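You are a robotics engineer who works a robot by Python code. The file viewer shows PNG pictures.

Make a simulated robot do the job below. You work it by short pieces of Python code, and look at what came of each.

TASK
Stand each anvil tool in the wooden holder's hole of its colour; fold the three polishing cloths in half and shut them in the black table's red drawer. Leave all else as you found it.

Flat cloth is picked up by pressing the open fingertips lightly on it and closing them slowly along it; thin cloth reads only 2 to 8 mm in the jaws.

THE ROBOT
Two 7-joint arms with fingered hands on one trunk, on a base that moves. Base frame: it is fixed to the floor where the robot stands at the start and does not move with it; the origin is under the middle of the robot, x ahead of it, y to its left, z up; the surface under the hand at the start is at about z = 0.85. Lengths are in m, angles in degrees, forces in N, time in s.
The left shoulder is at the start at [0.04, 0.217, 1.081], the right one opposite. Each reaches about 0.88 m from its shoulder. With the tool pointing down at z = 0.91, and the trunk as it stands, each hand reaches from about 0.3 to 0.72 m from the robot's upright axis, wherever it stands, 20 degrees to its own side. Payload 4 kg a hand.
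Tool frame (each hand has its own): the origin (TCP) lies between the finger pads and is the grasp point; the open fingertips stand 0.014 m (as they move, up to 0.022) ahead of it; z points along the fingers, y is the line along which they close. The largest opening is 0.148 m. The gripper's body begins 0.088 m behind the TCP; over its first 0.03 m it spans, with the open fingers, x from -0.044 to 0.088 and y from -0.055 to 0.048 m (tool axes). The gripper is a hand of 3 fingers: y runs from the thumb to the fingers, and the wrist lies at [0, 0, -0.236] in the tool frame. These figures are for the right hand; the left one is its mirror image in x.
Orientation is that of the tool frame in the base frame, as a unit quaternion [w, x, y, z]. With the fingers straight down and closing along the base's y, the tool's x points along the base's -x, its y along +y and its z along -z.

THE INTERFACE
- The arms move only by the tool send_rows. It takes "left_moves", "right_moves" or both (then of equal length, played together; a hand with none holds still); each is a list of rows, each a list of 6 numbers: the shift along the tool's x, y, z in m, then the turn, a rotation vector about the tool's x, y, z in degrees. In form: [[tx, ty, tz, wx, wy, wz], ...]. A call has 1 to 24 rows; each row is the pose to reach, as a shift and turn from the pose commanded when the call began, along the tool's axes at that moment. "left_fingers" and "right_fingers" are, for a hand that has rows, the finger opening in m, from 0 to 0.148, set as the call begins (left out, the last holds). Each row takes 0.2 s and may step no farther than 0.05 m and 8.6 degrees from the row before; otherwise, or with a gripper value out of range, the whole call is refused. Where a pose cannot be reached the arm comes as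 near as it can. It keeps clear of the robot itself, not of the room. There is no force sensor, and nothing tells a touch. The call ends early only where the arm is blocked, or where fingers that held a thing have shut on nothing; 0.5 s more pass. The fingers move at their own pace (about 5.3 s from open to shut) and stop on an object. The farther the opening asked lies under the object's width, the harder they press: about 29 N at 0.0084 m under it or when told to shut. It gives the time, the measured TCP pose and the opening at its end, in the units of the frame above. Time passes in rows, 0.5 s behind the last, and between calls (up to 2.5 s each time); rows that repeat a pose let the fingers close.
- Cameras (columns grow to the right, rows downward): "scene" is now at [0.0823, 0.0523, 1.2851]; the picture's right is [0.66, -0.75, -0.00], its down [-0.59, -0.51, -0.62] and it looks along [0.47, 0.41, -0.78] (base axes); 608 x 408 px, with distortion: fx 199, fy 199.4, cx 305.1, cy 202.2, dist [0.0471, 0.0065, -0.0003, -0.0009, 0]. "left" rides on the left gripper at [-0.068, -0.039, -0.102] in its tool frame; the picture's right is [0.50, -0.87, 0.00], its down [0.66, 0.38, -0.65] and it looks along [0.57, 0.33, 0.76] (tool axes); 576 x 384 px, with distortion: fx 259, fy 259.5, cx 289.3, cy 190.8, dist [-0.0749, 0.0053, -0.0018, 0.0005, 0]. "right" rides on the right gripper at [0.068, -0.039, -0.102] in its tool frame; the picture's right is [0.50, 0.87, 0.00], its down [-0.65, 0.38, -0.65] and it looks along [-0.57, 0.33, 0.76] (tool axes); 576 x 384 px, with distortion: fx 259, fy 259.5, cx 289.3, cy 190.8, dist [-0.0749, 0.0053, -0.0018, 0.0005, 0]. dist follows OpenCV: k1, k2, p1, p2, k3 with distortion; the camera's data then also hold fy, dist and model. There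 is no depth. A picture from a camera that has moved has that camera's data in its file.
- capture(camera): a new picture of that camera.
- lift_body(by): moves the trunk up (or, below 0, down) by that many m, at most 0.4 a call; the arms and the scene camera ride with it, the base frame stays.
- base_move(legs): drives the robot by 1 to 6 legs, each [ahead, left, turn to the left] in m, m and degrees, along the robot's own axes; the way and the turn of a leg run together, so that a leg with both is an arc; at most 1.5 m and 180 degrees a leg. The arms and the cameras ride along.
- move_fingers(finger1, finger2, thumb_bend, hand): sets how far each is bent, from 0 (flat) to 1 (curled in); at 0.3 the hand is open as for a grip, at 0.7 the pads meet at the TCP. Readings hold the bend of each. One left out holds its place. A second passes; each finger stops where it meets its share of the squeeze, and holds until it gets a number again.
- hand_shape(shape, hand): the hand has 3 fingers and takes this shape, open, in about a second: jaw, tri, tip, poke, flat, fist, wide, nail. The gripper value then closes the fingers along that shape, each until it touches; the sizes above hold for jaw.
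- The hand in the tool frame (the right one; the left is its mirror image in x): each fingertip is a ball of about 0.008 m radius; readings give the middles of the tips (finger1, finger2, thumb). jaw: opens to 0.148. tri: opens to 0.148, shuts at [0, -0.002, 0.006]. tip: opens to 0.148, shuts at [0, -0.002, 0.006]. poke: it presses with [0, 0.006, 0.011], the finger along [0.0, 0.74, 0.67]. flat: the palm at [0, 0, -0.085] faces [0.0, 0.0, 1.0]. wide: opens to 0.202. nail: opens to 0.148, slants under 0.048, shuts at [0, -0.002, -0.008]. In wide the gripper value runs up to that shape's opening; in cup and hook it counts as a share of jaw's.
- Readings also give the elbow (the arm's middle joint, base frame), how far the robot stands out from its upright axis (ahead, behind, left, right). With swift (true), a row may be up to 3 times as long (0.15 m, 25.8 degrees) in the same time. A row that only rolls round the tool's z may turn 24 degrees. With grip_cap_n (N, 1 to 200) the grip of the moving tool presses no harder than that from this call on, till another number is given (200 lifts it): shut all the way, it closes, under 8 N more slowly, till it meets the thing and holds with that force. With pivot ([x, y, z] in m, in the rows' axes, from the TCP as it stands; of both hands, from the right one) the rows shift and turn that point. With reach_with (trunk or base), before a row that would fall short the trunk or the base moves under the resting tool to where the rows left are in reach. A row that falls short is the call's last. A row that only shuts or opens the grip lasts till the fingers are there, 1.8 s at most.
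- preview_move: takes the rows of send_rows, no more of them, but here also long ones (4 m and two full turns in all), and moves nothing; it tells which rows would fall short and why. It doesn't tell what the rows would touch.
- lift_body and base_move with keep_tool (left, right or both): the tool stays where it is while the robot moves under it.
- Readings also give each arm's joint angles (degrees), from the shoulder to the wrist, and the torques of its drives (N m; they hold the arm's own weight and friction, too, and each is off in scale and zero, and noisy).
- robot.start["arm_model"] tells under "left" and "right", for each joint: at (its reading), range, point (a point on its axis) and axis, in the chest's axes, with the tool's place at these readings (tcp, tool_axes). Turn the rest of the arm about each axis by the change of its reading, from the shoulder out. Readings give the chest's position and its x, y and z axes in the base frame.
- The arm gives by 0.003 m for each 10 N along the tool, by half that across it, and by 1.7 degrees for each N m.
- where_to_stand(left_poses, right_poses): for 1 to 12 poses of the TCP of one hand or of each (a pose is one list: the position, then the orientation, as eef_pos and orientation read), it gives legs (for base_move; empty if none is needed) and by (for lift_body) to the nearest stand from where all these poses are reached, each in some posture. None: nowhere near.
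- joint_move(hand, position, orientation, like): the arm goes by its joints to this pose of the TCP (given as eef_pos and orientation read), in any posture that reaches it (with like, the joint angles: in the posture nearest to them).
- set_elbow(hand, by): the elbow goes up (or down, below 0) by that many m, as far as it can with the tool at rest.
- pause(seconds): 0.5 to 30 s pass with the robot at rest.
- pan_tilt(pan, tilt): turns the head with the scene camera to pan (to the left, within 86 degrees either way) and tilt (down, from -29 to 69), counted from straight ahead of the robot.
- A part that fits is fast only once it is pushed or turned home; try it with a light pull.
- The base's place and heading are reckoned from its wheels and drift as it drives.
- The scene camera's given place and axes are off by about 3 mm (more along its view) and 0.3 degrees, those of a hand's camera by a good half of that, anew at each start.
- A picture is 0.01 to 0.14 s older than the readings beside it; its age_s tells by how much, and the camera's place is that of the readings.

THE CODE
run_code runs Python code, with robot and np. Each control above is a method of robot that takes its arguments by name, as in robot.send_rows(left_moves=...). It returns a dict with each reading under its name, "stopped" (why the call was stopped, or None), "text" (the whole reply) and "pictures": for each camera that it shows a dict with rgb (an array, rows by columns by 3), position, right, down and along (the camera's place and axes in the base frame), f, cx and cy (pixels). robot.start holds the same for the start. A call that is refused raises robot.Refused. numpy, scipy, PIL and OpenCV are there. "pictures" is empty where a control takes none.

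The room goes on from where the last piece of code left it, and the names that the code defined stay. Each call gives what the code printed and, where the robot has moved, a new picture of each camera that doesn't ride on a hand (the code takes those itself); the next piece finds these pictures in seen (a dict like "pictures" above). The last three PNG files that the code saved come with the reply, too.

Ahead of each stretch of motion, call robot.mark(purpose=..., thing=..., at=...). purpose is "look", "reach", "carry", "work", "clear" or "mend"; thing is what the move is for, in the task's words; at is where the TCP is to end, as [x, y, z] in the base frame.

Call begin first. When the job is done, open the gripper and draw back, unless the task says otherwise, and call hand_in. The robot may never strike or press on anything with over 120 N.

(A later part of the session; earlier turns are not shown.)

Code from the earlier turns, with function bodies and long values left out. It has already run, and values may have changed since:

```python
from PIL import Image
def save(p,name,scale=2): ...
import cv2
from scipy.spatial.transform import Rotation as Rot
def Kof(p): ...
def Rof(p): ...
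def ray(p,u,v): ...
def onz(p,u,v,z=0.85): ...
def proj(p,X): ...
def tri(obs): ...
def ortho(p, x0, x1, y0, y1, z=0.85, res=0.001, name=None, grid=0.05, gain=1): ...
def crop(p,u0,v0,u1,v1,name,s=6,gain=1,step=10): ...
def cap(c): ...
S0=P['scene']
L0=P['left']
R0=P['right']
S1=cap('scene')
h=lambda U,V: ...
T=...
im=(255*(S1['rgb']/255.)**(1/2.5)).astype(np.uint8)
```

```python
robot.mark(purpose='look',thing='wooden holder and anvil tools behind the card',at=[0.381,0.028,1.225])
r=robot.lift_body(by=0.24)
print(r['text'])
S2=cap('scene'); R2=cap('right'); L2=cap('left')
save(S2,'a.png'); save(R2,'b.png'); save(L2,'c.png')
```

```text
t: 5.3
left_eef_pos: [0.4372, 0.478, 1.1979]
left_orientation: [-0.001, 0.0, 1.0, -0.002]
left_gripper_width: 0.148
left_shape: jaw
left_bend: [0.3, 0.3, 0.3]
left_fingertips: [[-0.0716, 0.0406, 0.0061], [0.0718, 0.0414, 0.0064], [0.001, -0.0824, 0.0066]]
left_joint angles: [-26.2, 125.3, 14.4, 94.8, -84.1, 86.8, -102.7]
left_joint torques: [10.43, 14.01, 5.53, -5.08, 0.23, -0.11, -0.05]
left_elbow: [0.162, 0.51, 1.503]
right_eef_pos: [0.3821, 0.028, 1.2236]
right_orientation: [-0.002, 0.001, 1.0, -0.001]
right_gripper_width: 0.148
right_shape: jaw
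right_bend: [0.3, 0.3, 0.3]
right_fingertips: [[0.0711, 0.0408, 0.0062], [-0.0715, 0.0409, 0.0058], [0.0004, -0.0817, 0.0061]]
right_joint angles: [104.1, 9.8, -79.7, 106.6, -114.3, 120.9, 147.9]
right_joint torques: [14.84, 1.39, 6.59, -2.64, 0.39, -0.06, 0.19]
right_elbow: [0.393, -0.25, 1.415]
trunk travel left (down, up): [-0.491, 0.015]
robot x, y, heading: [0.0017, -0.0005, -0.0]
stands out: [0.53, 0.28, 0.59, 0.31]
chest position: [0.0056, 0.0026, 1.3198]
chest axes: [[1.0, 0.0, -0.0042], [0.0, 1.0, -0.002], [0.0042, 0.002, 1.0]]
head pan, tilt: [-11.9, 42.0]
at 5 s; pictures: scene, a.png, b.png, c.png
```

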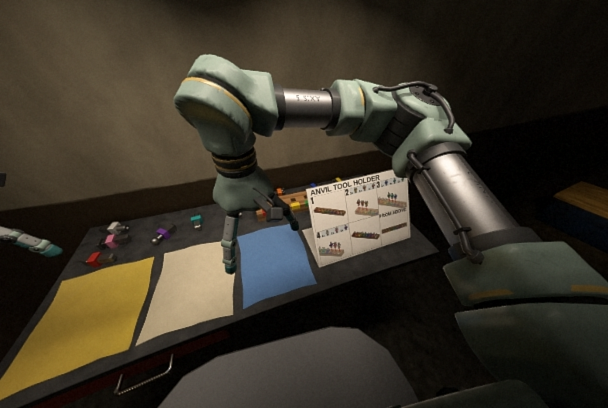

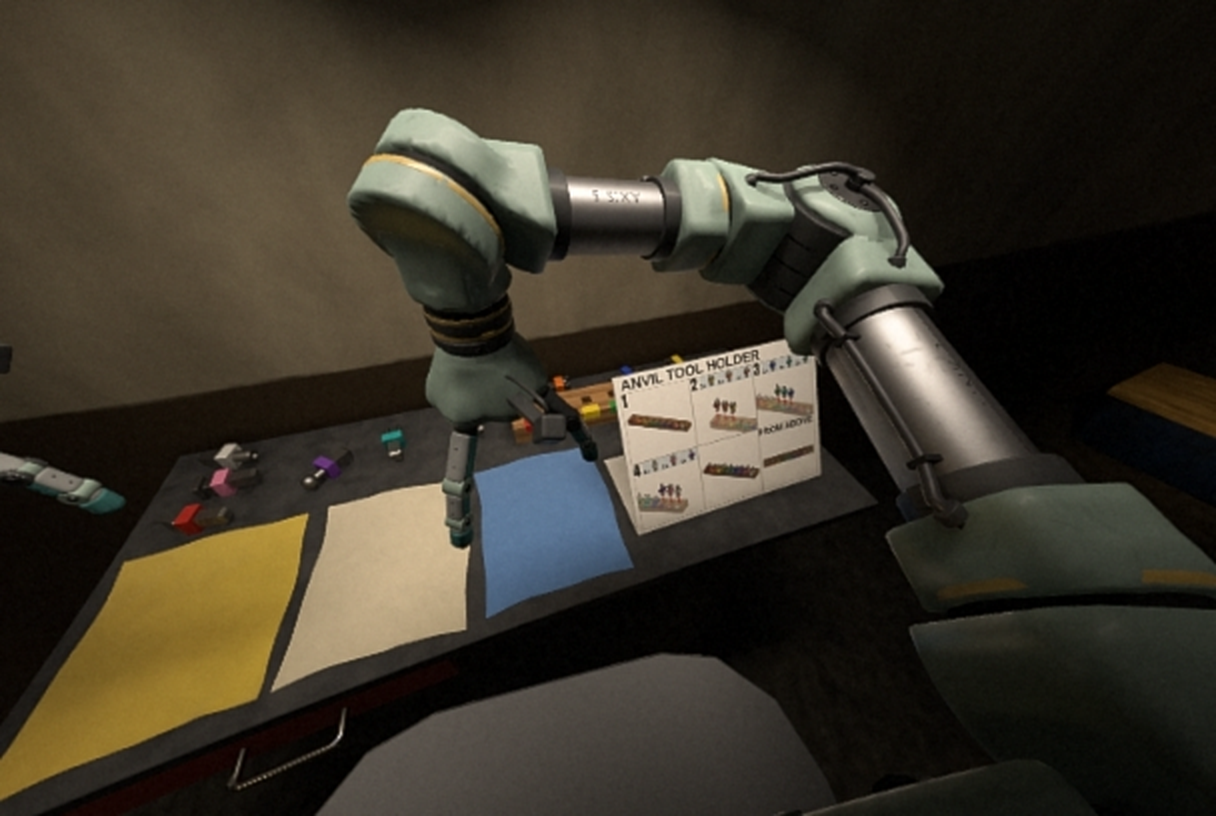

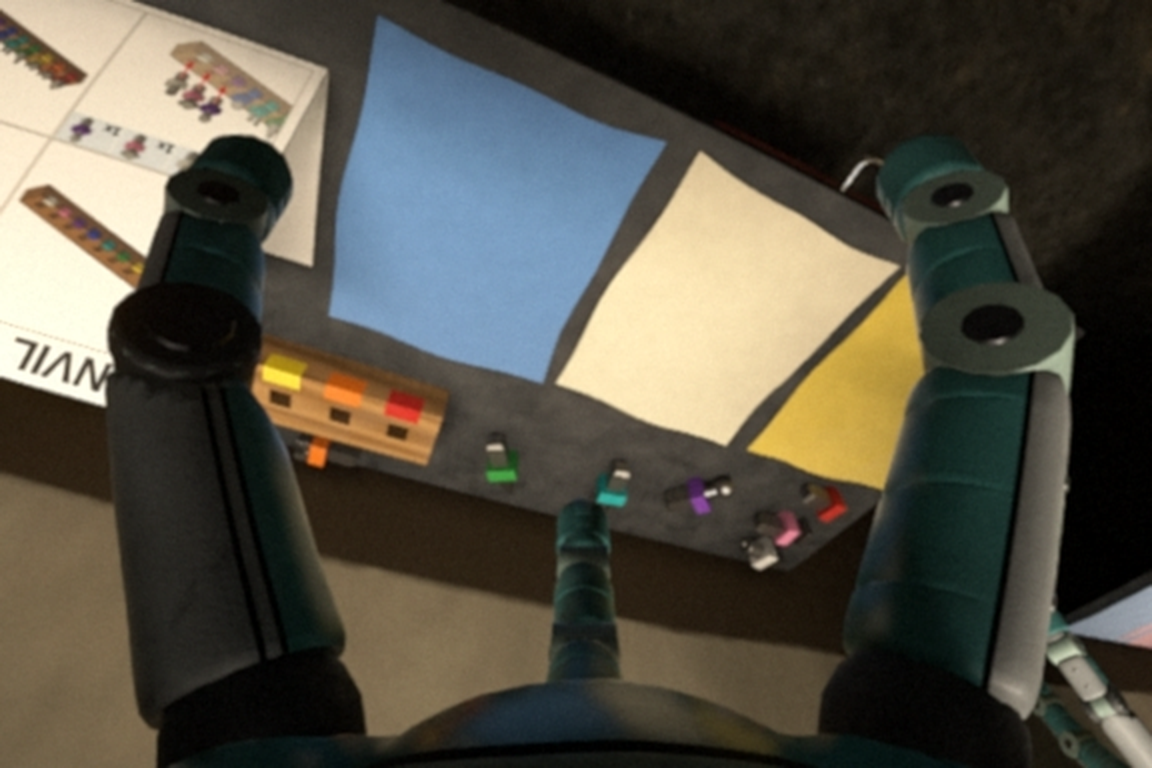

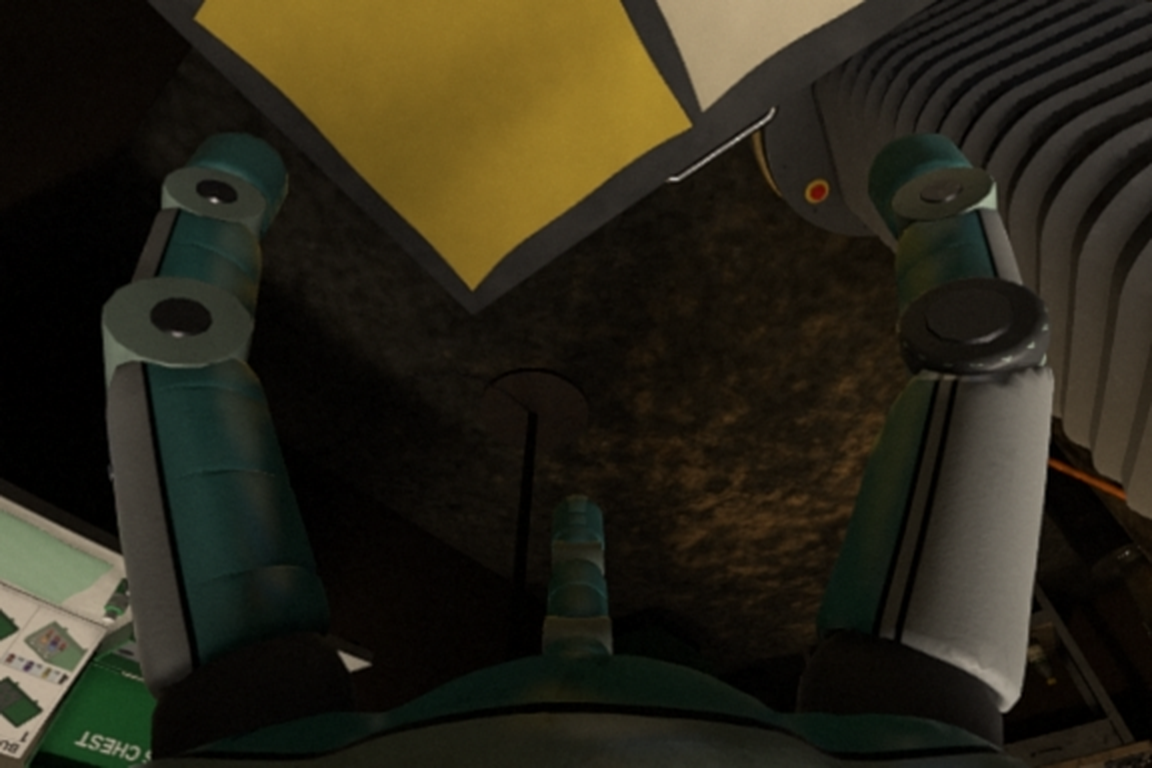

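```python
crop(S2,250,160,450,280,'a.png',s=7,gain=1.5)
crop(R2,110,150,450,300,'b.png',s=4,gain=1.5)
print('lamp foot',onz(L2,*h(533,412),0.02),onz(L2,*h(533,368),0.02))
print(tri([(L2,*h(533,412)),(L0,*h(528,467))]))
for k,o in {'cardFL':[(R2,*h(328,69)),(S2,*h(638,534)),(S1,323,224)],'cardBL':[(R2,*h(312,266)),(S2,*h(604,458)),(S1,301.2,186.7)],
 'tFL':[(L2,*h(475,314)),(L0,*h(423,505))],'tBL':[(R2,*h(787,571)),(S2,*h(180,455))],
 'g':[(S2,*h(663,654)),(S1,*h(651,606))],'g2':[(S2,*h(714,659)),(S1,*h(698,612))],'g3':[(S2,*h(432,714)),(S1,*h(440,658))],
 'hL':[(L2,*h(675,181)),(S2,*h(233,786)),(S0,256.3,200.3)],'hR':[(L2,*h(772,117)),(S2,*h(338,744)),(S0,283,215.5)]}.items(): print(k,*tri(o))
for n,uv in dict(tFR=(878,503),cardFR=(822,474),bFR=(633,568)).items(): print(n,onz(S2,*h(*uv)))
for n,uv in dict(TL=(612,379),TR=(790,339)).items():
    print(n,[onz(S2,*h(*uv),z).round(3) for z in (1.08,1.12,1.16)])
for uv in [(750,140),(775,195),(830,233),(870,237)]: print('base',onz(L2,*h(*uv),0.2).round(3),onz(L2,*h(*uv),0.3).round(3))
ortho(S2,0.2,1.15,-0.9,0.8,res=0.0013,name='o1.png',grid=0.1,gain=1.6)
```

```text
lamp foot [-0.49299458  1.1953475   0.02      ] [-0.32973808  1.08763349  0.02      ]
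(array([-0.46645632,  1.17598301,  0.05355944]), [0.0006, 0.0006])
cardFL [ 0.4718465  -0.14639163  0.86890145] [0.0034, 0.0032, 0.0025]
cardBL [ 0.66376279 -0.12055802  0.86223143] [0.0047, 0.0052, 0.0026]
tFL [0.30303888 0.68028756 0.84975542] [0.0005, 0.0005]
tBL [0.89828232 0.78110142 0.83146121] [0.0026, 0.0026]
g [ 0.33513018 -0.14631092  0.67028937] [0.0198, 0.0198]
g2 [ 0.28967612 -0.20331897  0.7473087 ] [0.0318, 0.0318]
g3 [0.32239756 0.19772042 0.71091702] [0.0357, 0.0357]
hL [0.29368751 0.44986263 0.77463183] [0.0033, 0.006, 0.0047]
hR [0.30602559 0.3401029  0.77109319] [0.0008, 0.0015, 0.0013]
tFR [ 0.45792366 -0.63425014  0.85      ]
cardFR [ 0.54349467 -0.57006488  0.85      ]
bFR [ 0.42406488 -0.12303258  0.85      ]
TL [array([ 0.671, -0.137,  1.08 ]), array([ 0.622, -0.126,  1.12 ]), array([ 0.573, -0.115,  1.16 ])]
TR [array([ 0.725, -0.526,  1.08 ]), array([ 0.671, -0.481,  1.12 ]), array([ 0.617, -0.436,  1.16 ])]
base [0.067 0.287 0.2  ] [0.107 0.301 0.3  ]
base [-0.07   0.276  0.2  ] [-0.018  0.291  0.3  ]
base [-0.22   0.189  0.2  ] [-0.154  0.212  0.3  ]
base [-0.276  0.108  0.2  ] [-0.205  0.138  0.3  ]
at 5 s; pictures: a.png, b.png, o1.png
```

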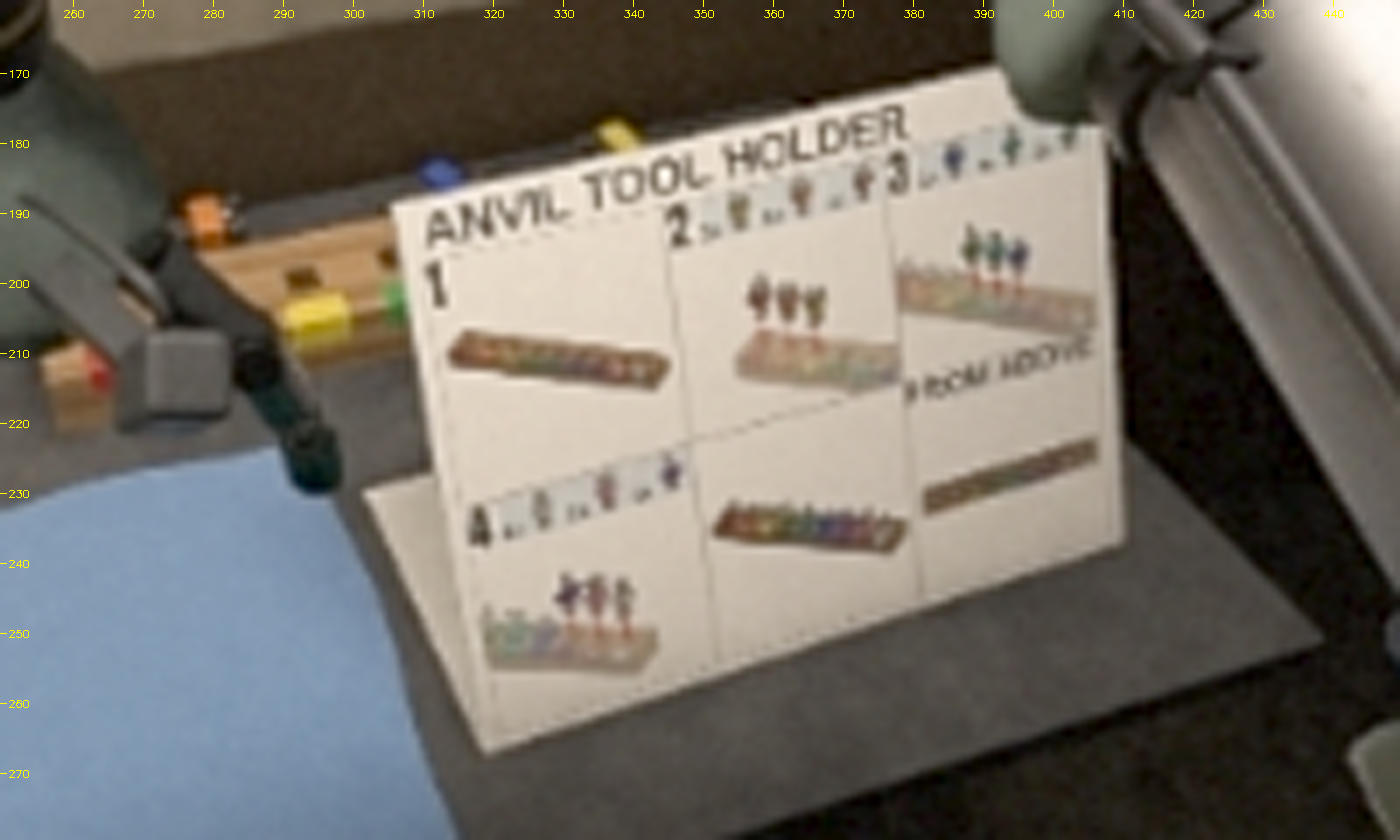

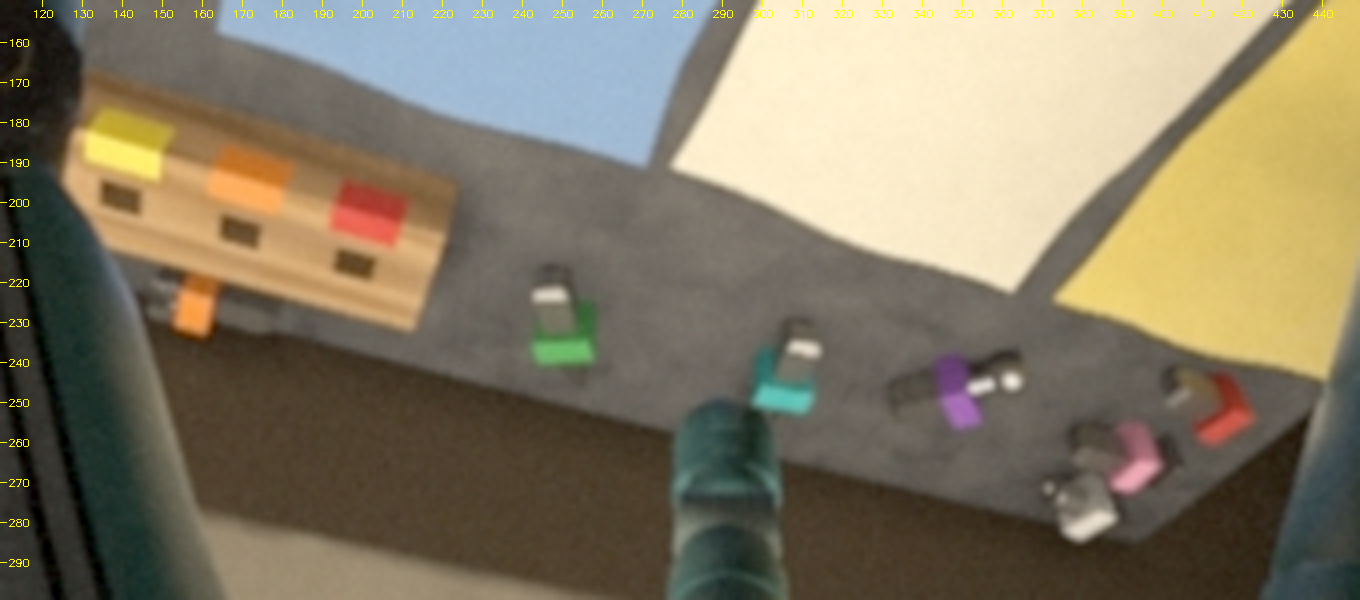

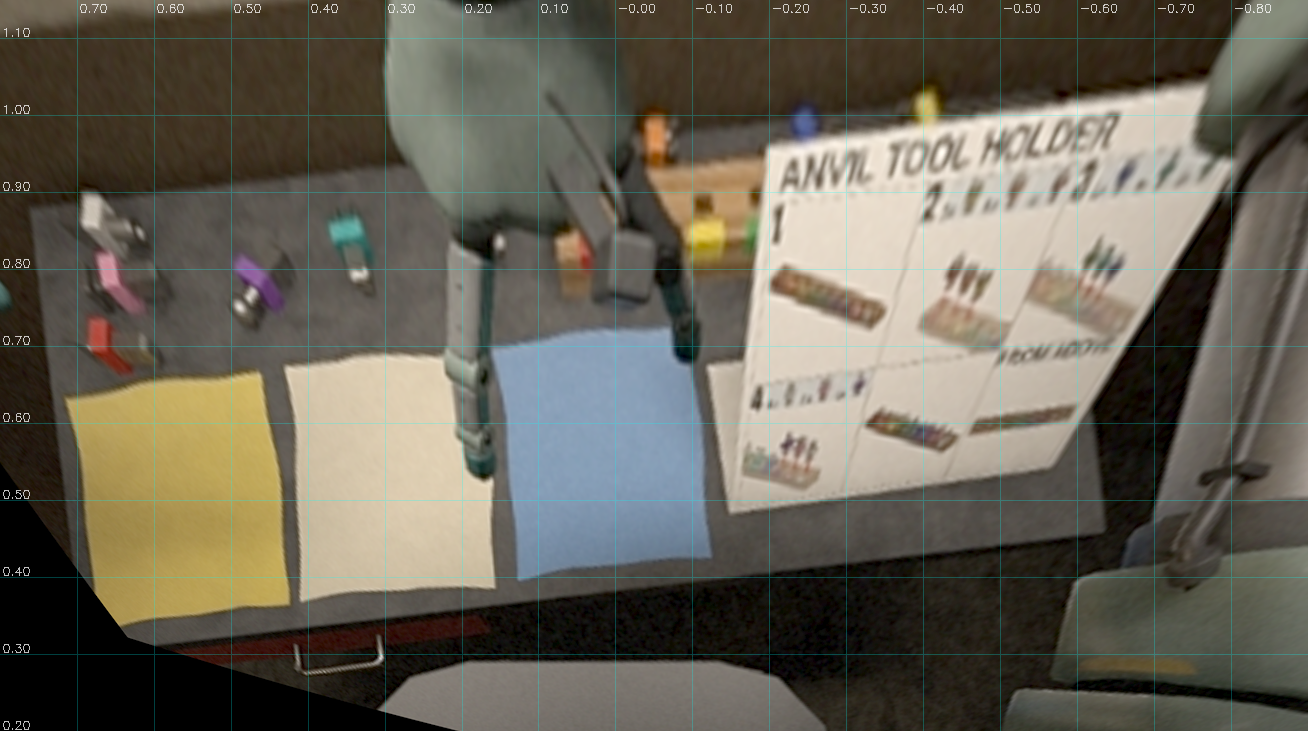

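```python
crop(L2,360,0,576,280,'a.png',s=5,gain=2.2,step=20)
for uv in [(1060,440),(1090,468),(1125,500),(1150,515),(850,205),(880,240),(822,100)]:
    o,d=ray(L2,*h(*uv)); n=np.array([d[1],-d[0]])/np.hypot(d[0],d[1]); print(uv,'dir',np.degrees(np.arctan2(d[1],d[0])).round(1),'dist from axis',(n@o[:2]).round(3),'z at closest',(o[2]-d[2]*(o[:2]@d[:2])/(d[:2]@d[:2])).round(3))
# other table on the left
for uv in [(380,104),(265,65),(245,152),(0,200)]: print(uv,[onz(S0,*h(*uv),z).round(2) for z in (0.75,0.85)])
print(tri([(S0,*h(380,104)),(R2,*h(1062,622))]))
# wall band
print('band',[ray(R2,*h(*uv)) for uv in [(500,600)]],[ray(S1,*h(*uv)) for uv in [(200,262)]], ray(S2,*h(300,378)))
crop(S2,70,200,230,280,'b.png',s=8,gain=1.5)
crop(R0,200,280,440,380,'c.png',s=6,gain=1.5)
```

```text
(1060, 440) dir -156.8 dist from axis 0.205 z at closest 0.956
(1090, 468) dir -156.4 dist from axis 0.201 z at closest 0.997
(1125, 500) dir -156.0 dist from axis 0.196 z at closest 1.04
(1150, 515) dir -155.3 dist from axis 0.189 z at closest 1.061
(850, 205) dir -155.8 dist from axis 0.193 z at closest 0.354
(880, 240) dir -156.3 dist from axis 0.199 z at closest 0.496
(822, 100) dir -145.0 dist from axis 0.07 z at closest -0.082
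(380, 104) [array([0.94, 1.98, 0.75]), array([0.78, 1.62, 0.85])]
(265, 65) [array([0.84, 2.71, 0.75]), array([0.7 , 2.22, 0.85])]
(245, 152) [array([0.41, 1.84, 0.75]), array([0.35, 1.51, 0.85])]
(0, 200) [array([-0.08,  1.85,  0.75]), array([-0.05,  1.51,  0.85])]
(array([0.73665355, 1.52101467, 0.87038278]), [0.0075, 0.0075])
band [(array([ 0.3142, -0.0116,  1.3271]), array([ 0.83946072,  0.32061394, -0.43876235]))] [(array([ 0.1071, -0.0147,  1.298 ]), array([ 0.79933506,  0.52352126, -0.2949389 ]))] (array([ 0.1083, -0.0142,  1.5376]), array([ 0.73558668,  0.45945161, -0.49781166]))
at 5 s; pictures: a.png, b.png, c.png
```

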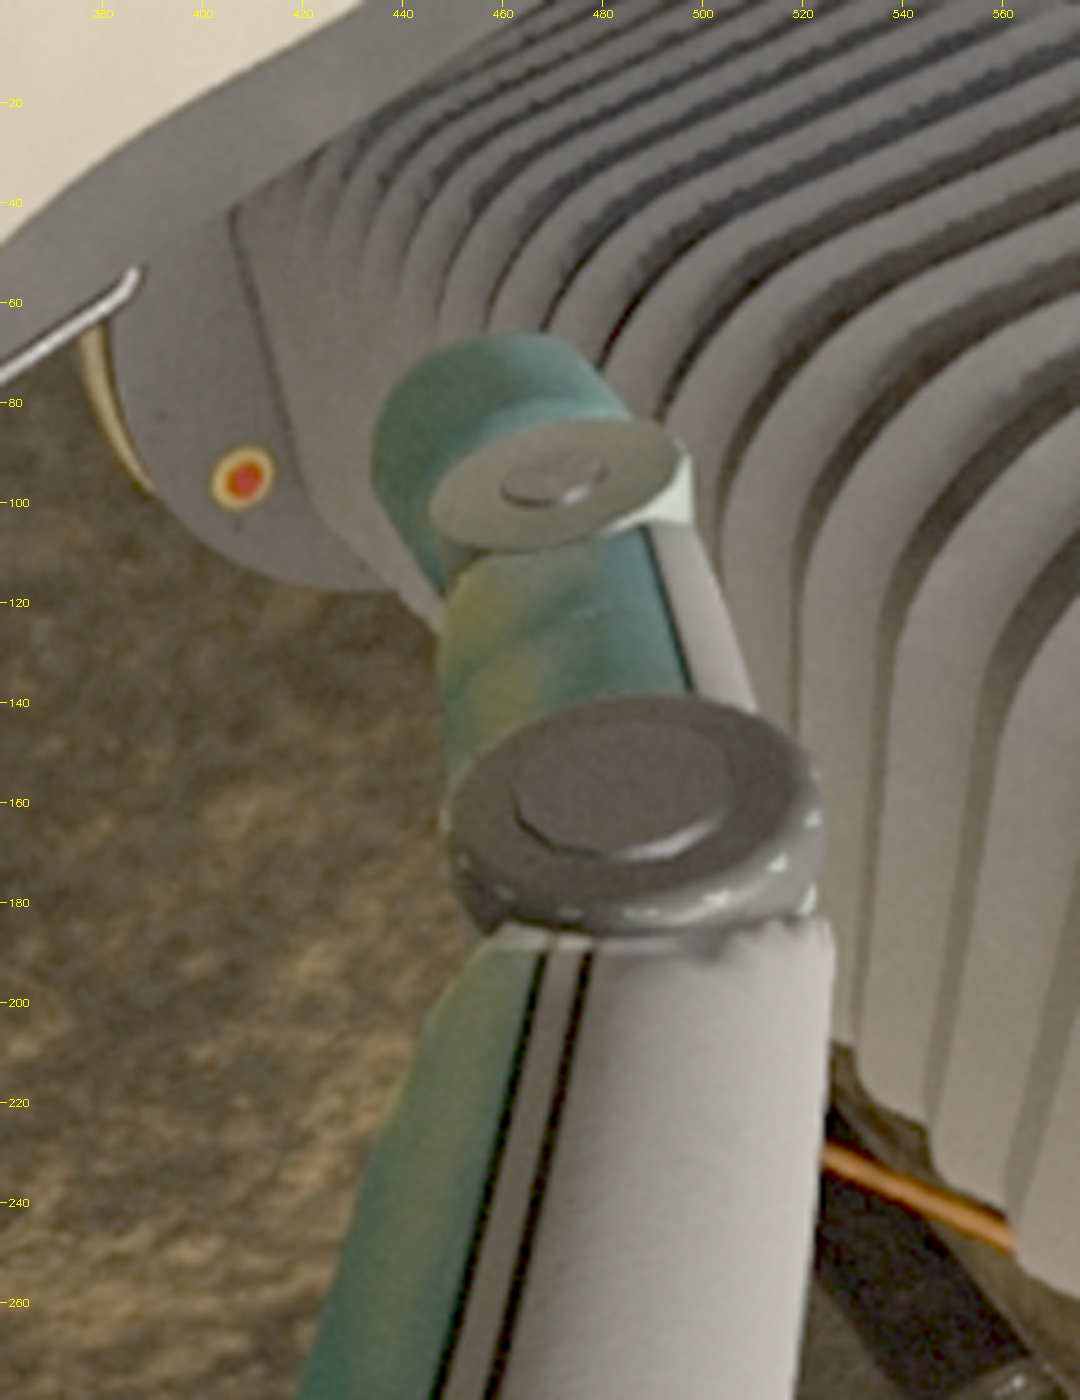

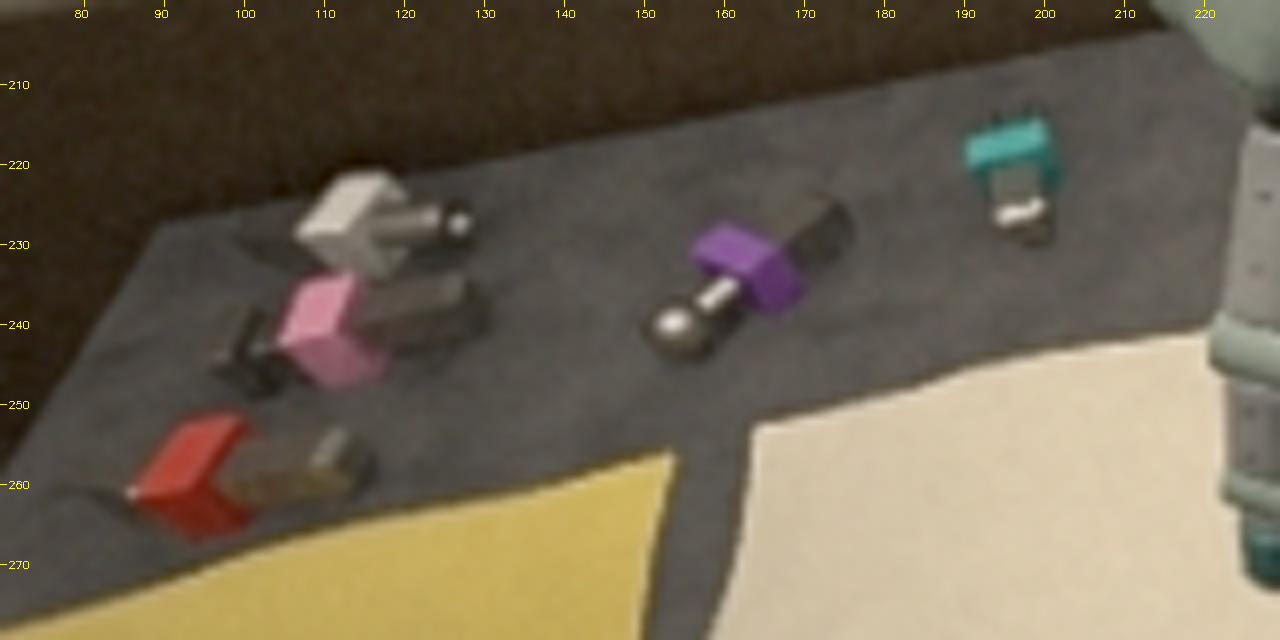

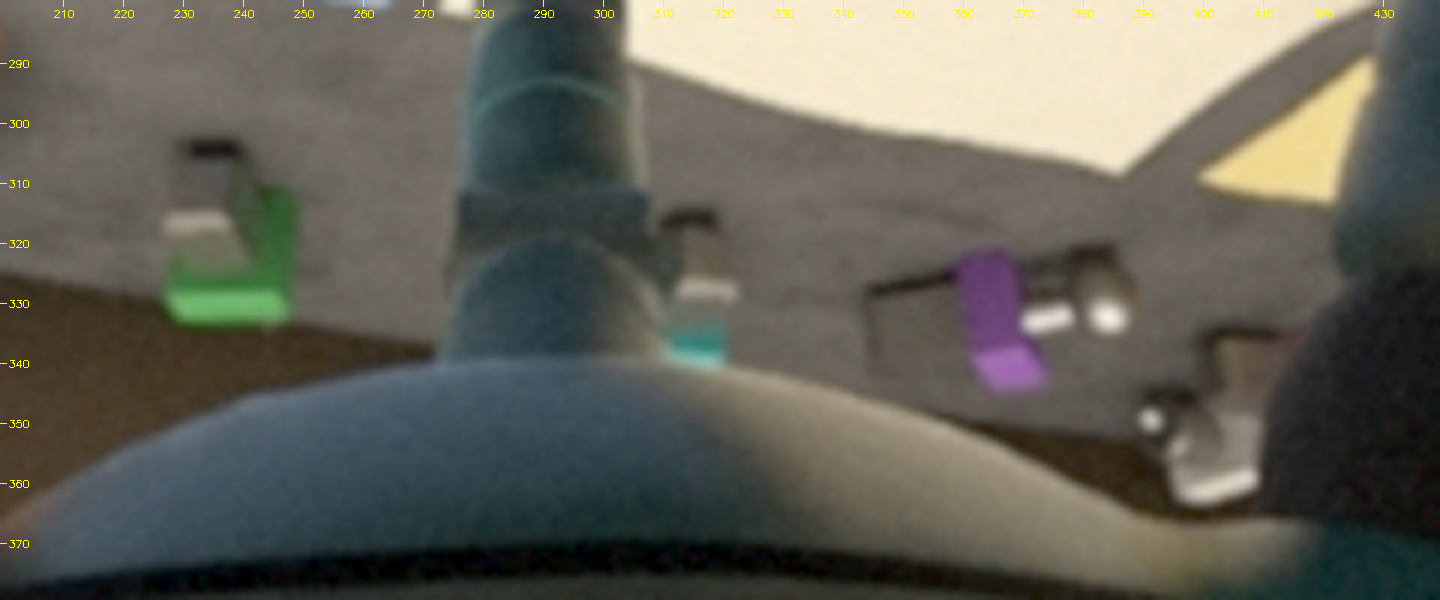

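```python
from scipy.optimize import least_squares
def edge_v(p,u,v0,v1):
    g=p['rgb'][v0:v1,u-3:u+4].astype(float).mean((1,2)); g=cv2.GaussianBlur(g[:,None],(1,5),0)[:,0]
    d=np.abs(np.gradient(g)); i=int(np.argmax(d[2:-2]))+2; w=d[i-2:i+3]; return v0+(np.arange(i-2,i+3)*w).sum()/w.sum()
obs=[]
for p,us,rng in [(S1,[20,60,100,140,170],(118,150)),(S2,[60,100,140,180],(170,212)),(R2,[190,230,260,320,360,400],None),(S0,[330,360,400,440],None)]:
    for u in us:
        if p is R2: c=int(282+(u-190)*0.18); rr=(c-10,c+10)
        elif p is S0: c=int(57+(u-330)*0.21); rr=(c-10,c+10)
        else: rr=rng
        v=edge_v(p,u,*rr); obs.append((p,u,v))
def f(q):
    n=np.array([np.cos(q[0]),np.sin(q[0]),0]); out=[]
    for p,u,v in obs:
        o,d=ray(p,u,v); t=(q[1]-n@o)/(n@d); out.append(o[2]+t*d[2]-q[2])
    return out
s=least_squares(f,[0.115,1.0,1.0],loss='soft_l1',f_scale=0.003); print(np.degrees(s.x[0]),s.x,np.round(s.fun,3))
n=np.array([np.cos(s.x[0]),np.sin(s.x[0]),0])
for nm,X in dict(FL=[0.303,0.6803,0.85],FR=onz(S2,*h(878,503)),BL=onz(S2,89.3,227),BLr=onz(R2,394,285),Bm=onz(R2,270,255),Bm0=onz(S0,400,119),B1=onz(S1,150,167)).items(): print(nm,np.round(X,3),(n@X).round(3))
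def colc(p,box,col,tol=60):
    u0,v0,u1,v1=box; a=p['rgb'][v0:v1,u0:u1].astype(float); return a
print('orange',tri([(S1,274.3,146.5),(S2,278.5,189),(R2,157.5,229.5)]))
print('blue',tri([(S0,589,162),(S2,312,183.5),(R0,17,295)]))
print('holderBL',onz(R2,213,232,0.905),'FL',onz(R2,220.5,212,0.905),onz(R2,223.5,195,0.85))
```

```text
6.203562996873865 [0.1082726  0.95917799 0.99429386] [-0.     0.002  0.007  0.001  0.003 -0.     0.001  0.006  0.003 -0.002
 -0.001  0.    -0.002 -0.003 -0.009 -0.003  0.003 -0.003 -0.002]
FL [0.303 0.68  0.85 ] 0.375
FR [ 0.458 -0.634  0.85 ] 0.387
BL [0.883 0.765 0.85 ] 0.961
BLr [0.87 0.75 0.85] 0.946
Bm [0.924 0.271 0.85 ] 0.948
Bm0 [0.922 0.272 0.85 ] 0.946
B1 [0.921 0.445 0.85 ] 0.963
orange (array([ 0.93241508, -0.05239633,  0.88856171]), [0.0008, 0.0049, 0.0057])
blue (array([ 0.9496461 , -0.23690914,  0.88332862]), [0.0038, 0.0057, 0.0052])
holderBL [0.8399785 0.0709615 0.905    ] FL [0.76251785 0.06296942 0.905     ] [0.76045998 0.05860747 0.85      ]
at 5 s; pictures: none, as the robot has not moved
```

```python
import time
AM=robot.start['arm_model']
def rot(w,t):
    w=np.asarray(w,float); w=w/np.linalg.norm(w); K=np.array([[0,-w[2],w[1]],[w[2],0,-w[0]],[-w[1],w[0],0]]); return np.eye(3)+np.sin(t)*K+(1-np.cos(t))*K@K
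def unit(v): v=np.asarray(v,float); return v/np.linalg.norm(v)
def sp1(w,u,v):
    u=u-w*(w@u); v=v-w*(w@v); return np.arctan2(w@np.cross(u,v),u@v)
def dec3(w1,w2,w3,R):
    u=w3; v=R@w3; c=w1@w2; den=c*c-1
    al=(c*(w2@u)-w1@v)/den; be=(c*(w1@v)-w2@u)/den; x=np.cross(w1,w2)
    g2=(1-al*al-be*be-2*al*be*c)/(x@x)
    if g2<0: return []
    out=[]
    for g in (np.sqrt(g2),-np.sqrt(g2)):
        z=al*w1+be*w2+g*x; t2=sp1(w2,u,z); t1=sp1(w1,z,v)
        R3=(rot(w1,t1)@rot(w2,t2)).T@R; e=unit(np.cross(w3,[.3,.5,.8])); out.append((t1,t2,sp1(w3,e,R3@e)))
    return out
class Arm:
    def __init__(s,n):
        m=AM[n]; s.at=np.array(m['at']); s.rg=np.array(m['range']); s.P=np.array(m['point']); s.w=np.array([unit(a) for a in m['axis']])
        s.tcp=np.array(m['tcp']); s.R0=Rot.from_matrix(np.array(m['tool_axes']).T).as_matrix(); s.S=s.P[1]; s.E=s.P[3]; s.W=s.P[5]; s.wt=s.R0.T@(s.W-s.tcp)
    def fk(s,q):
        R=np.eye(3); t=np.zeros(3); Ts=[]
        for i in range(7):
            Ri=rot(s.w[i],np.radians(q[i]-s.at[i])); t=t+R@(s.P[i]-Ri@s.P[i]); R=R@Ri; Ts.append((R,t))
        return R@s.tcp+t,R@s.R0,Ts
    def ik(s,p,R,psis=np.radians(np.arange(-120,121,10))):
        # psi=0: elbow up
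        W=p+R@s.wt; D=np.linalg.norm(W-s.S); w=s.w[3]; u=s.W-s.E; v=s.S-s.E
        up=u-w*(w@u); vp=v-w*(w@v); d2=D*D-(w@(u-v))**2; c=(up@up+vp@vp-d2)/(2*np.linalg.norm(up)*np.linalg.norm(vp))
        if abs(c)>1: return []
        t0=sp1(w,u,v); wrap=lambda a:(a+180)%360-180
        q4=max(wrap(s.at[3]+np.degrees(t0+sg*np.arccos(c))) for sg in(1,-1)); R4=rot(w,np.radians(q4-s.at[3]))
        a=unit(s.E+R4@u-s.S); e=s.E-s.S; b=unit(e-a*(a@e)); A=np.array([a,b,np.cross(a,b)]).T
        a2=unit(W-s.S); b0=unit(np.array([0,0,1.])-a2*a2[2]); out=[]
        for ps in psis:
            b2=rot(a2,ps)@b0; R123=np.array([a2,b2,np.cross(a2,b2)]).T@A.T
            for t in dec3(*s.w[:3],R123):
                q123=wrap(s.at[:3]+np.degrees(t))
                if (q123<s.rg[:3,0]).any() or (q123>s.rg[:3,1]).any(): continue
                for tw in dec3(*s.w[4:],(R123@R4).T@R@s.R0.T):
                    q=np.r_[q123,q4,wrap(s.at[4:]+np.degrees(tw))]; mg=np.minimum(q-s.rg[:,0],s.rg[:,1]-q).min()
                    if mg>0: out.append(dict(q=q,psi=np.degrees(ps),mg=mg,E=s.S+R123@e,W=W,S=s.S))
        return out
ARM={n:Arm(n) for n in('left','right')}
TA=np.radians(6.6); RT=rot([0,0,1],TA); OT=RT@np.array([0.379,0,0])
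def T2B(X): return RT@np.array(X,float)+OT
def B2T(X): return (np.array(X,float)-OT)@RT
def Q2R(q): return Rot.from_quat([q[1],q[2],q[3],q[0]]).as_matrix()
def R2Q(R): q=Rot.from_matrix(R).as_quat(); return [float(q[3]),float(q[0]),float(q[1]),float(q[2])]
cp=np.array(r['chest position']); cR=np.array(r['chest axes']).T
for n in ARM:
    p=cR.T@(np.array(r[n+'_eef_pos'])-cp); R=cR.T@Q2R(r[n+'_orientation'])
    t=time.time(); so=ARM[n].ik(p,R); b=min(so,key=lambda x:np.abs(x['q']-r[n+'_joint angles']).max()); print(n,len(so),b['q'].round(),b['psi'],time.time()-t, ARM[n].fk(b['q'])[0]-p)
print(robot.preview_move(left_moves=[[-0.2,0.05,0.1,0,0,30]]))
```

```text
left 42 [ -29.  124.   18.   94.  -87.   89. -103.] -59.99999999999999 0.019465923309326172 [1.04173958e-06 4.20258960e-06 1.01146543e-06]
right 19 [ 103.    9.  -79.  105. -116.  122.  147.] 90.0 0.010866880416870117 [ 1.07343168e-07 -6.87991277e-07  2.23930127e-06]
{'stopped': None, 'text': 'left hand would fall short: row 1 (row 1: joint 1, 2 at its end (1 is at the shoulder); short by 0.054 m and 7.0 degrees; no clear posture reaches the last pose from here; it does with the base 0.1 m ahead and 0.0 to the left; it does with the tool turned by [26.0, -15.0, 0.0] degrees about the base axes; with reach_with the robot looks for a place from which the rows are in reach)\nleft fingertips at the last pose, as now bent (base frame): [[0.717, 0.527, 1.095], [0.595, 0.598, 1.095], [0.594, 0.456, 1.095]]', 'left hand would fall short': 'row 1 (row 1: joint 1, 2 at its end (1 is at the shoulder); short by 0.054 m and 7.0 degrees; no clear posture reaches the last pose from here; it does with the base 0.1 m ahead and 0.0 to the left; it does with the tool turned by [26.0, -15.0, 0.0] degrees about the base axes; with reach_with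 the robot looks for a place from which the rows are in reach)', 'left fingertips at the last pose, as now bent (base frame)': [[0.717, 0.527, 1.095], [0.595, 0.598, 1.095], [0.594, 0.456, 1.095]], 'pictures': {}}
at 5 s; pictures: scene
```

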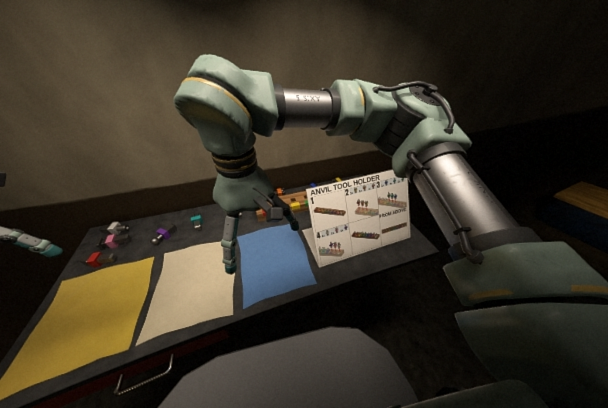

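```python
def box_pts(c,R,dims):
    s=np.array([[i,j,k] for i in(-.5,.5) for j in(-.5,.5) for k in(-.5,.5)]); return c+(s*np.array(dims))@R.T
BE=[(0,1),(0,2),(0,4),(1,3),(1,5),(2,3),(2,6),(3,7),(4,5),(4,6),(5,7),(6,7)]
def fT(o): X,e=tri(o); return B2T(X).round(3),e
print('red shank',fT([(S1,58,210.5),(S2,113.5,256.5),(S0,301.5,113),(R2,402.5,246)]),'collar top',fT([(S1,27.5,208),(S2,93,256),(S0,293.5,105),(R2,415,257)]))
print('pink shank',fT([(S1,83.5,191),(S2,128.5,237),(S0,317.5,106),(R2,379,260)]),'collar top',fT([(S1,54.5,189),(S2,109,238),(S0,307.5,98.5),(R2,393,268)]),'head',fT([(S1,42,195),(S2,101,243),(S0,301,102),(R2,402,263)]))
print('white head',fT([(S1,82,180.5),(S2,126.5,227),(S0,321,98.5),(R2,372,271),(R0,392,348)]),'collar top',fT([(S1,62.5,176),(S2,111.5,224.5),(S0,315,91.5),(R2,383,282),(R0,403,361)]))
print('purple ball',fT([(S1,114.5,194.5),(S2,153.7,240),(S0,331.7,118.5),(R2,362,243.5),(R0,383,330)]),'collar top',fT([(S1,124.5,183),(S2,160,230),(S0,341,112),(R2,350,253),(R0,368,341)]))
print('teal shank top',fT([(S1,171.5,180),(S2,196.5,226),(S0,371,126),(R2,310.5,236),(R0,317,327.5)]),'collar top',fT([(S1,170,171),(S2,195,217),(S0,375,117.5),(R2,305.5,249.5)]))
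print('green shank top',fT([(S0,421,138.5),(R2,247,223),(R0,232,316.5)]),'collar top',fT([(S0,419,129),(R2,250.3,237),(R0,237.5,331)]))
print('holes',[B2T(onz(R2,*uv,0.905)).round(3) for uv in [(198,215.3),(169.5,207),(139.7,198.5)]],fT([(R2,169.5,207),(S1,273.5,157)]),fT([(R2,139.7,198.5),(S1,290.5,154.5),(S0,524,161),(S2,292.5,199.3)]))
print('orange',B2T([0.9324,-0.0524,.888]),'blue',B2T([0.9496,-0.2369,.883]),'yellow',B2T(onz(S2,338,178.5,0.885)))
print('card',B2T(onz(S2,*h(638,534))),B2T(onz(S2,*h(604,458))),B2T(onz(S2,*h(822,474))),[B2T(onz(S2,*h(612,379),z)).round(3) for z in(1.1,1.12,1.14)])
# card top edge: line seen in S2 and R2
def plane(p,a,b):
    o,d1=ray(p,*a); _,d2=ray(p,*b); return o,unit(np.cross(d1,d2))
o,nn=plane(R2,h(0,381),h(105,407))
for uv in [(306,188.5),(350,179),(390,170)]:
    o2,d=ray(S2,*uv); print('card top',B2T(o2+d*(nn@(o-o2))/(nn@d)).round(3))
```

```text
red shank (array([0.367, 0.508, 0.863]), [0.0027, 0.003, 0.0038, 0.0044]) collar top (array([0.38 , 0.561, 0.878]), [0.002, 0.0021, 0.0017, 0.0026])
pink shank (array([0.454, 0.485, 0.863]), [0.003, 0.0032, 0.0033, 0.0047]) collar top (array([0.454, 0.537, 0.881]), [0.0041, 0.0021, 0.0034, 0.0058]) head (array([0.436, 0.558, 0.873]), [0.0073, 0.0078, 0.0059, 0.0095])
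white head (array([0.524, 0.512, 0.858]), [0.0053, 0.0027, 0.0034, 0.0073, 0.0031]) collar top (array([0.531, 0.55 , 0.883]), [0.0032, 0.0023, 0.0032, 0.0039, 0.002])
purple ball (array([0.404, 0.389, 0.863]), [0.003, 0.0035, 0.0025, 0.0054, 0.0018]) collar top (array([0.439, 0.366, 0.879]), [0.0027, 0.0026, 0.0021, 0.0049, 0.0006])
teal shank top (array([0.423, 0.23 , 0.872]), [0.0037, 0.0033, 0.002, 0.0061, 0.0026]) collar top (array([0.473, 0.238, 0.88 ]), [0.0036, 0.0026, 0.0015, 0.005])
green shank top (array([0.434, 0.052, 0.874]), [0.0046, 0.003, 0.0031]) collar top (array([0.47 , 0.074, 0.885]), [0.0041, 0.0026, 0.0029])
holes [array([ 0.418, -0.072,  0.905]), array([ 0.418, -0.138,  0.905]), array([ 0.418, -0.206,  0.905])] (array([ 0.405, -0.132,  0.916]), [0.0035, 0.0035]) (array([ 0.429, -0.203,  0.899]), [0.0058, 0.0023, 0.0025, 0.0046])
orange [ 0.54119806 -0.15922013  0.888     ] blue [ 0.53707817 -0.34447433  0.883     ] yellow [ 0.53884153 -0.49506659  0.885     ]
card [ 0.08593875 -0.20319584  0.85      ] [ 0.28294363 -0.1988385   0.85      ] [ 0.09537117 -0.62875465  0.85      ] [array([ 0.248, -0.205,  1.1  ]), array([ 0.224, -0.197,  1.12 ]), array([ 0.201, -0.188,  1.14 ])]
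card top [ 0.279 -0.216  1.078]
card top [ 0.198 -0.344  1.147]
card top [ 0.146 -0.447  1.192]
at 5 s; pictures: none, as the robot has not moved
```

```python
UP=np.array([0,0,1.])
PIN=np.array([0,0.016,0.014])
def hand_R(a,b,th):
    th=np.radians(th); z=np.sin(th)*a-np.cos(th)*b; y=-np.cos(th)*a-np.sin(th)*b; return np.array([np.cross(y,z),y,z]).T
def pose_at(c,a,b,th):
    R=hand_R(unit(a),unit(b),th); return np.array(c)-R@PIN,R
def card_d(X):
    X=np.atleast_2d(X); A=np.array([0.088,0.85]); B=np.array([0.236,1.108]); d=B-A
    t=np.clip(((X[:,[0,2]]-A)@d)/(d@d),0,1); e=X[:,[0,2]]-(A+t[:,None]*d); dv=np.maximum(0,np.maximum(X[:,1]+0.2,-0.627-X[:,1]))
    return np.sqrt((e**2).sum(1)+dv**2).min()
def seg(a,b,n=12): return a+np.linspace(0,1,n)[:,None]*(b-a)
def evalst(n,st,p,R,psis=np.radians(np.arange(-120,121,15))):
    U,V,hd,z=st; Rc=rot(UP,np.radians(hd)); c=np.array([U,V,z]); out=[]
    for s in ARM[n].ik(Rc.T@(p-c),Rc.T@R,psis):
        S,E,W=[Rc@s[k]+c for k in 'SEW']
        cl=min(card_d(seg(S,E))-0.06,card_d(seg(E,W))-0.055,card_d(W)-0.07,0.59-E[0]-0.06,E[2]-0.85-0.1)
        s.update(cl=cl,Ew=E); out.append(s)
    return out
def best(n,st,p,R):
    o=[s for s in evalst(n,st,p,R) if s['cl']>0.02 and s['q'][3]>22]
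    return max(o,key=lambda s:min(s['mg'],25)+min(s['cl'],0.08)*200) if o else None
HV=lambda i:-0.071-0.0675*i
tasks={'red':pose_at([0.38,0.561,0.874],[-.24,-.97,0],UP,55),'pink':pose_at([0.454,0.537,0.874],[0,-1,0],UP,55),'white':pose_at([0.531,0.55,0.874],[.2,.98,0],UP,55),
'purple':pose_at([0.439,0.366,0.874],[.83,-.55,0],UP,55),'orange':pose_at([0.54,-0.16,0.874],[0,1,0],[-.26,0,.97],55),
'yelL':pose_at([0.54,-0.495,0.874],[0,-1,0],[-.26,0,.97],55),'yelR':pose_at([0.54,-0.495,0.874],[0,1,0],[-.26,0,.97],55)}
for i in (0,4,8):
    tasks['h%dR'%i]=pose_at([0.42,HV(i),0.918],-UP,[0,-1,0],55); tasks['h%dL'%i]=pose_at([0.42,HV(i),0.918],-UP,[0,1,0],55); tasks['h%dF'%i]=pose_at([0.42,HV(i),0.918],-UP,[-1,0,0],60)
Vs=np.arange(-0.6,0.61,0.15)
t=time.time()
for n,hd,U,z in [('left',-90,-0.21,1.25),('left',-50,-0.26,1.25),('right',90,-0.21,1.25),('right',50,-0.26,1.25)]:
    print(n,hd,U,z,'V:',Vs.round(2))
    for k,(p,R) in tasks.items():
        row=[]
        for V in Vs:
            b=best(n,(U,V,hd,z),p,R); row.append('   -   ' if b is None else '%3d/%3d'%(b['mg'],min(b['cl'],.2)*1000))
        print('%7s'%k,' '.join(row))
print(time.time()-t)
```

```text
left -90 -0.21 1.25 V: [-0.6  -0.45 -0.3  -0.15  0.    0.15  0.3   0.45  0.6 ]
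    red    -       -       -       -       -       -       -     22/185  32/159
   pink    -       -       -       -       -       -       -     25/182  26/159
  white    -       -       -       -       -     27/169  35/159  48/159  38/164
 purple    -       -       -       -     12/196  29/194  18/ 50  18/161  19/159
 orange  31/ 39  28/ 78  30/ 93  39/ 60  32/ 30    -       -       -       -   
   yelL    -     41/ 59  28/ 96  52/ 80  50/ 79    -       -       -       -   
   yelR  50/ 92  46/ 56    -       -       -       -       -       -       -   
    h0R  26/ 67   4/ 91  25/114  25/114  36/114  29/114    -       -       -   
    h0L    -       -     28/ 64   7/125  28/181  27/194  38/111  68/137    -   
    h0F    -     35/ 36   9/ 67  11/ 67   7/ 67  18/ 67  24/ 67  41/ 67    -   
    h4R  27/114  25/114  34/ 94  30/ 59  28/ 38    -       -       -       -   
    h4L  23/ 48  23/ 59  28/114  27/114  33/108  62/114  36/113    -       -   
    h4F    -       -       -       -       -       -       -       -       -   
    h8R  32/ 95  25/134  29/ 59    -       -       -       -       -       -   
    h8L  25/114  26/114  36/ 96  40/ 89  26/ 66    -       -       -       -   
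    h8F    -       -       -       -       -       -       -       -       -   
left -50 -0.26 1.25 V: [-0.6  -0.45 -0.3  -0.15  0.    0.15  0.3   0.45  0.6 ]
    red    -       -       -       -       -       -       -     41/106  31/ 92
   pink    -       -       -       -       -       -       -     26/116  37/103
  white    -       -       -       -       -     45/128  36/124  25/154    -   
 purple    -       -       -       -     49/200  30/200  31/102  33/103  47/114
 orange    -     21/ 24    -       -       -       -       -       -       -   
   yelL    -     25/ 22   1/ 26    -       -       -       -       -       -   
   yelR    -       -       -       -       -       -       -       -       -   
    h0R  26/ 86  34/ 90  24/ 65  20/101  26/ 89    -       -       -       -   
    h0L    -       -     33/153  43/129  54/124  63/134  49/168    -       -   
    h0F  25/ 67  27/ 67  26/ 67  23/ 67  32/ 67  39/ 67  37/ 67    -       -   
    h4R  24/ 69  18/ 84  25/ 65    -       -       -       -       -       -   
    h4L  29/ 77  41/ 88  42/ 88  61/ 97  56/103    -       -       -       -   
    h4F    -       -       -       -       -       -       -       -       -   
    h8R  24/ 72    -       -       -       -       -       -       -       -   
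    h8L  25/ 75  39/ 50  23/ 75    -       -       -       -       -       -   
    h8F    -       -       -       -       -       -       -       -       -   
right 90 -0.21 1.25 V: [-0.6  -0.45 -0.3  -0.15  0.    0.15  0.3   0.45  0.6 ]
    red    -       -       -       -       -       -     30/174  40/ 90  34/116
   pink    -       -       -       -       -       -     29/148  45/ 95  32/120
  white    -       -       -       -     40/133  46/ 97  46/156  39/155  35/171
 purple    -       -       -       -     29/200  33/168  22/ 92  16/160  24/155
 orange  39/ 57  26/ 96  34/ 82  31/ 57    -       -       -       -       -   
   yelL  29/ 46  27/ 90  37/ 94  30/ 78  29/ 61    -       -       -       -   
   yelR  39/ 79  29/ 43    -       -       -       -       -       -       -   
    h0R  56/ 57  29/114  31/ 91  28/114   3/ 92  30/113    -       -       -   
    h0L    -       -     39/128  42/112  36/101  28/186  12/155  25/157    -   
    h0F  25/ 52  24/ 67  18/ 67   6/ 67  10/ 67  10/ 62  29/ 67   7/ 67    -   
    h4R  28/ 85  35/ 96  25/ 91  21/ 75    -       -       -       -       -   
    h4L  21/ 76  26/114  35/ 91  28/101  36/114  35/114    -       -       -   
    h4F    -       -       -       -       -       -       -       -       -   
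    h8R  31/ 93  32/ 56    -       -       -       -       -       -       -   
    h8L  27/114  32/ 97  46/ 93  46/ 60    -       -       -       -       -   
    h8F    -       -       -       -       -       -       -       -       -   
right 50 -0.26 1.25 V: [-0.6  -0.45 -0.3  -0.15  0.    0.15  0.3   0.45  0.6 ]
    red    -       -       -       -       -       -       -       -     22/200
   pink    -       -       -       -       -       -       -       -     28/131
  white    -       -       -       -       -       -     36/138  43/120  30/129
 purple    -       -       -       -       -     40/200  34/200  35/200  30/200
 orange    -       -     19/ 25   6/ 32    -       -       -       -       -   
   yelL    -       -      0/ 30  23/ 25    -       -       -       -       -   
   yelR  38/105  27/ 29    -       -       -       -       -       -       -   
    h0R    -     25/ 57  19/ 84  24/ 78  34/ 94  31/ 98    -       -       -   
    h0L    -       -       -     26/ 69  23/200  29/123  45/126  49/145    -   
    h0F    -     10/ 20  38/ 24  32/ 26  22/ 67  25/ 67  34/ 67  27/ 67    -   
    h4R  40/ 70  24/ 62  26/ 81  25/ 93   2/ 28    -       -       -       -   
    h4L    -     27/ 33  21/ 80  28/ 78  41/ 87  51/104  34/ 96    -       -   
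    h4F    -       -       -       -       -       -       -       -       -   
    h8R  25/ 80  26/ 82  32/ 71    -       -       -       -       -       -   
    h8L  22/ 80  24/ 56  26/ 85  26/ 84  33/ 66    -       -       -       -   
    h8F    -       -       -       -       -       -       -       -       -   
3.3764708042144775
at 5 s; pictures: none, as the robot has not moved
```

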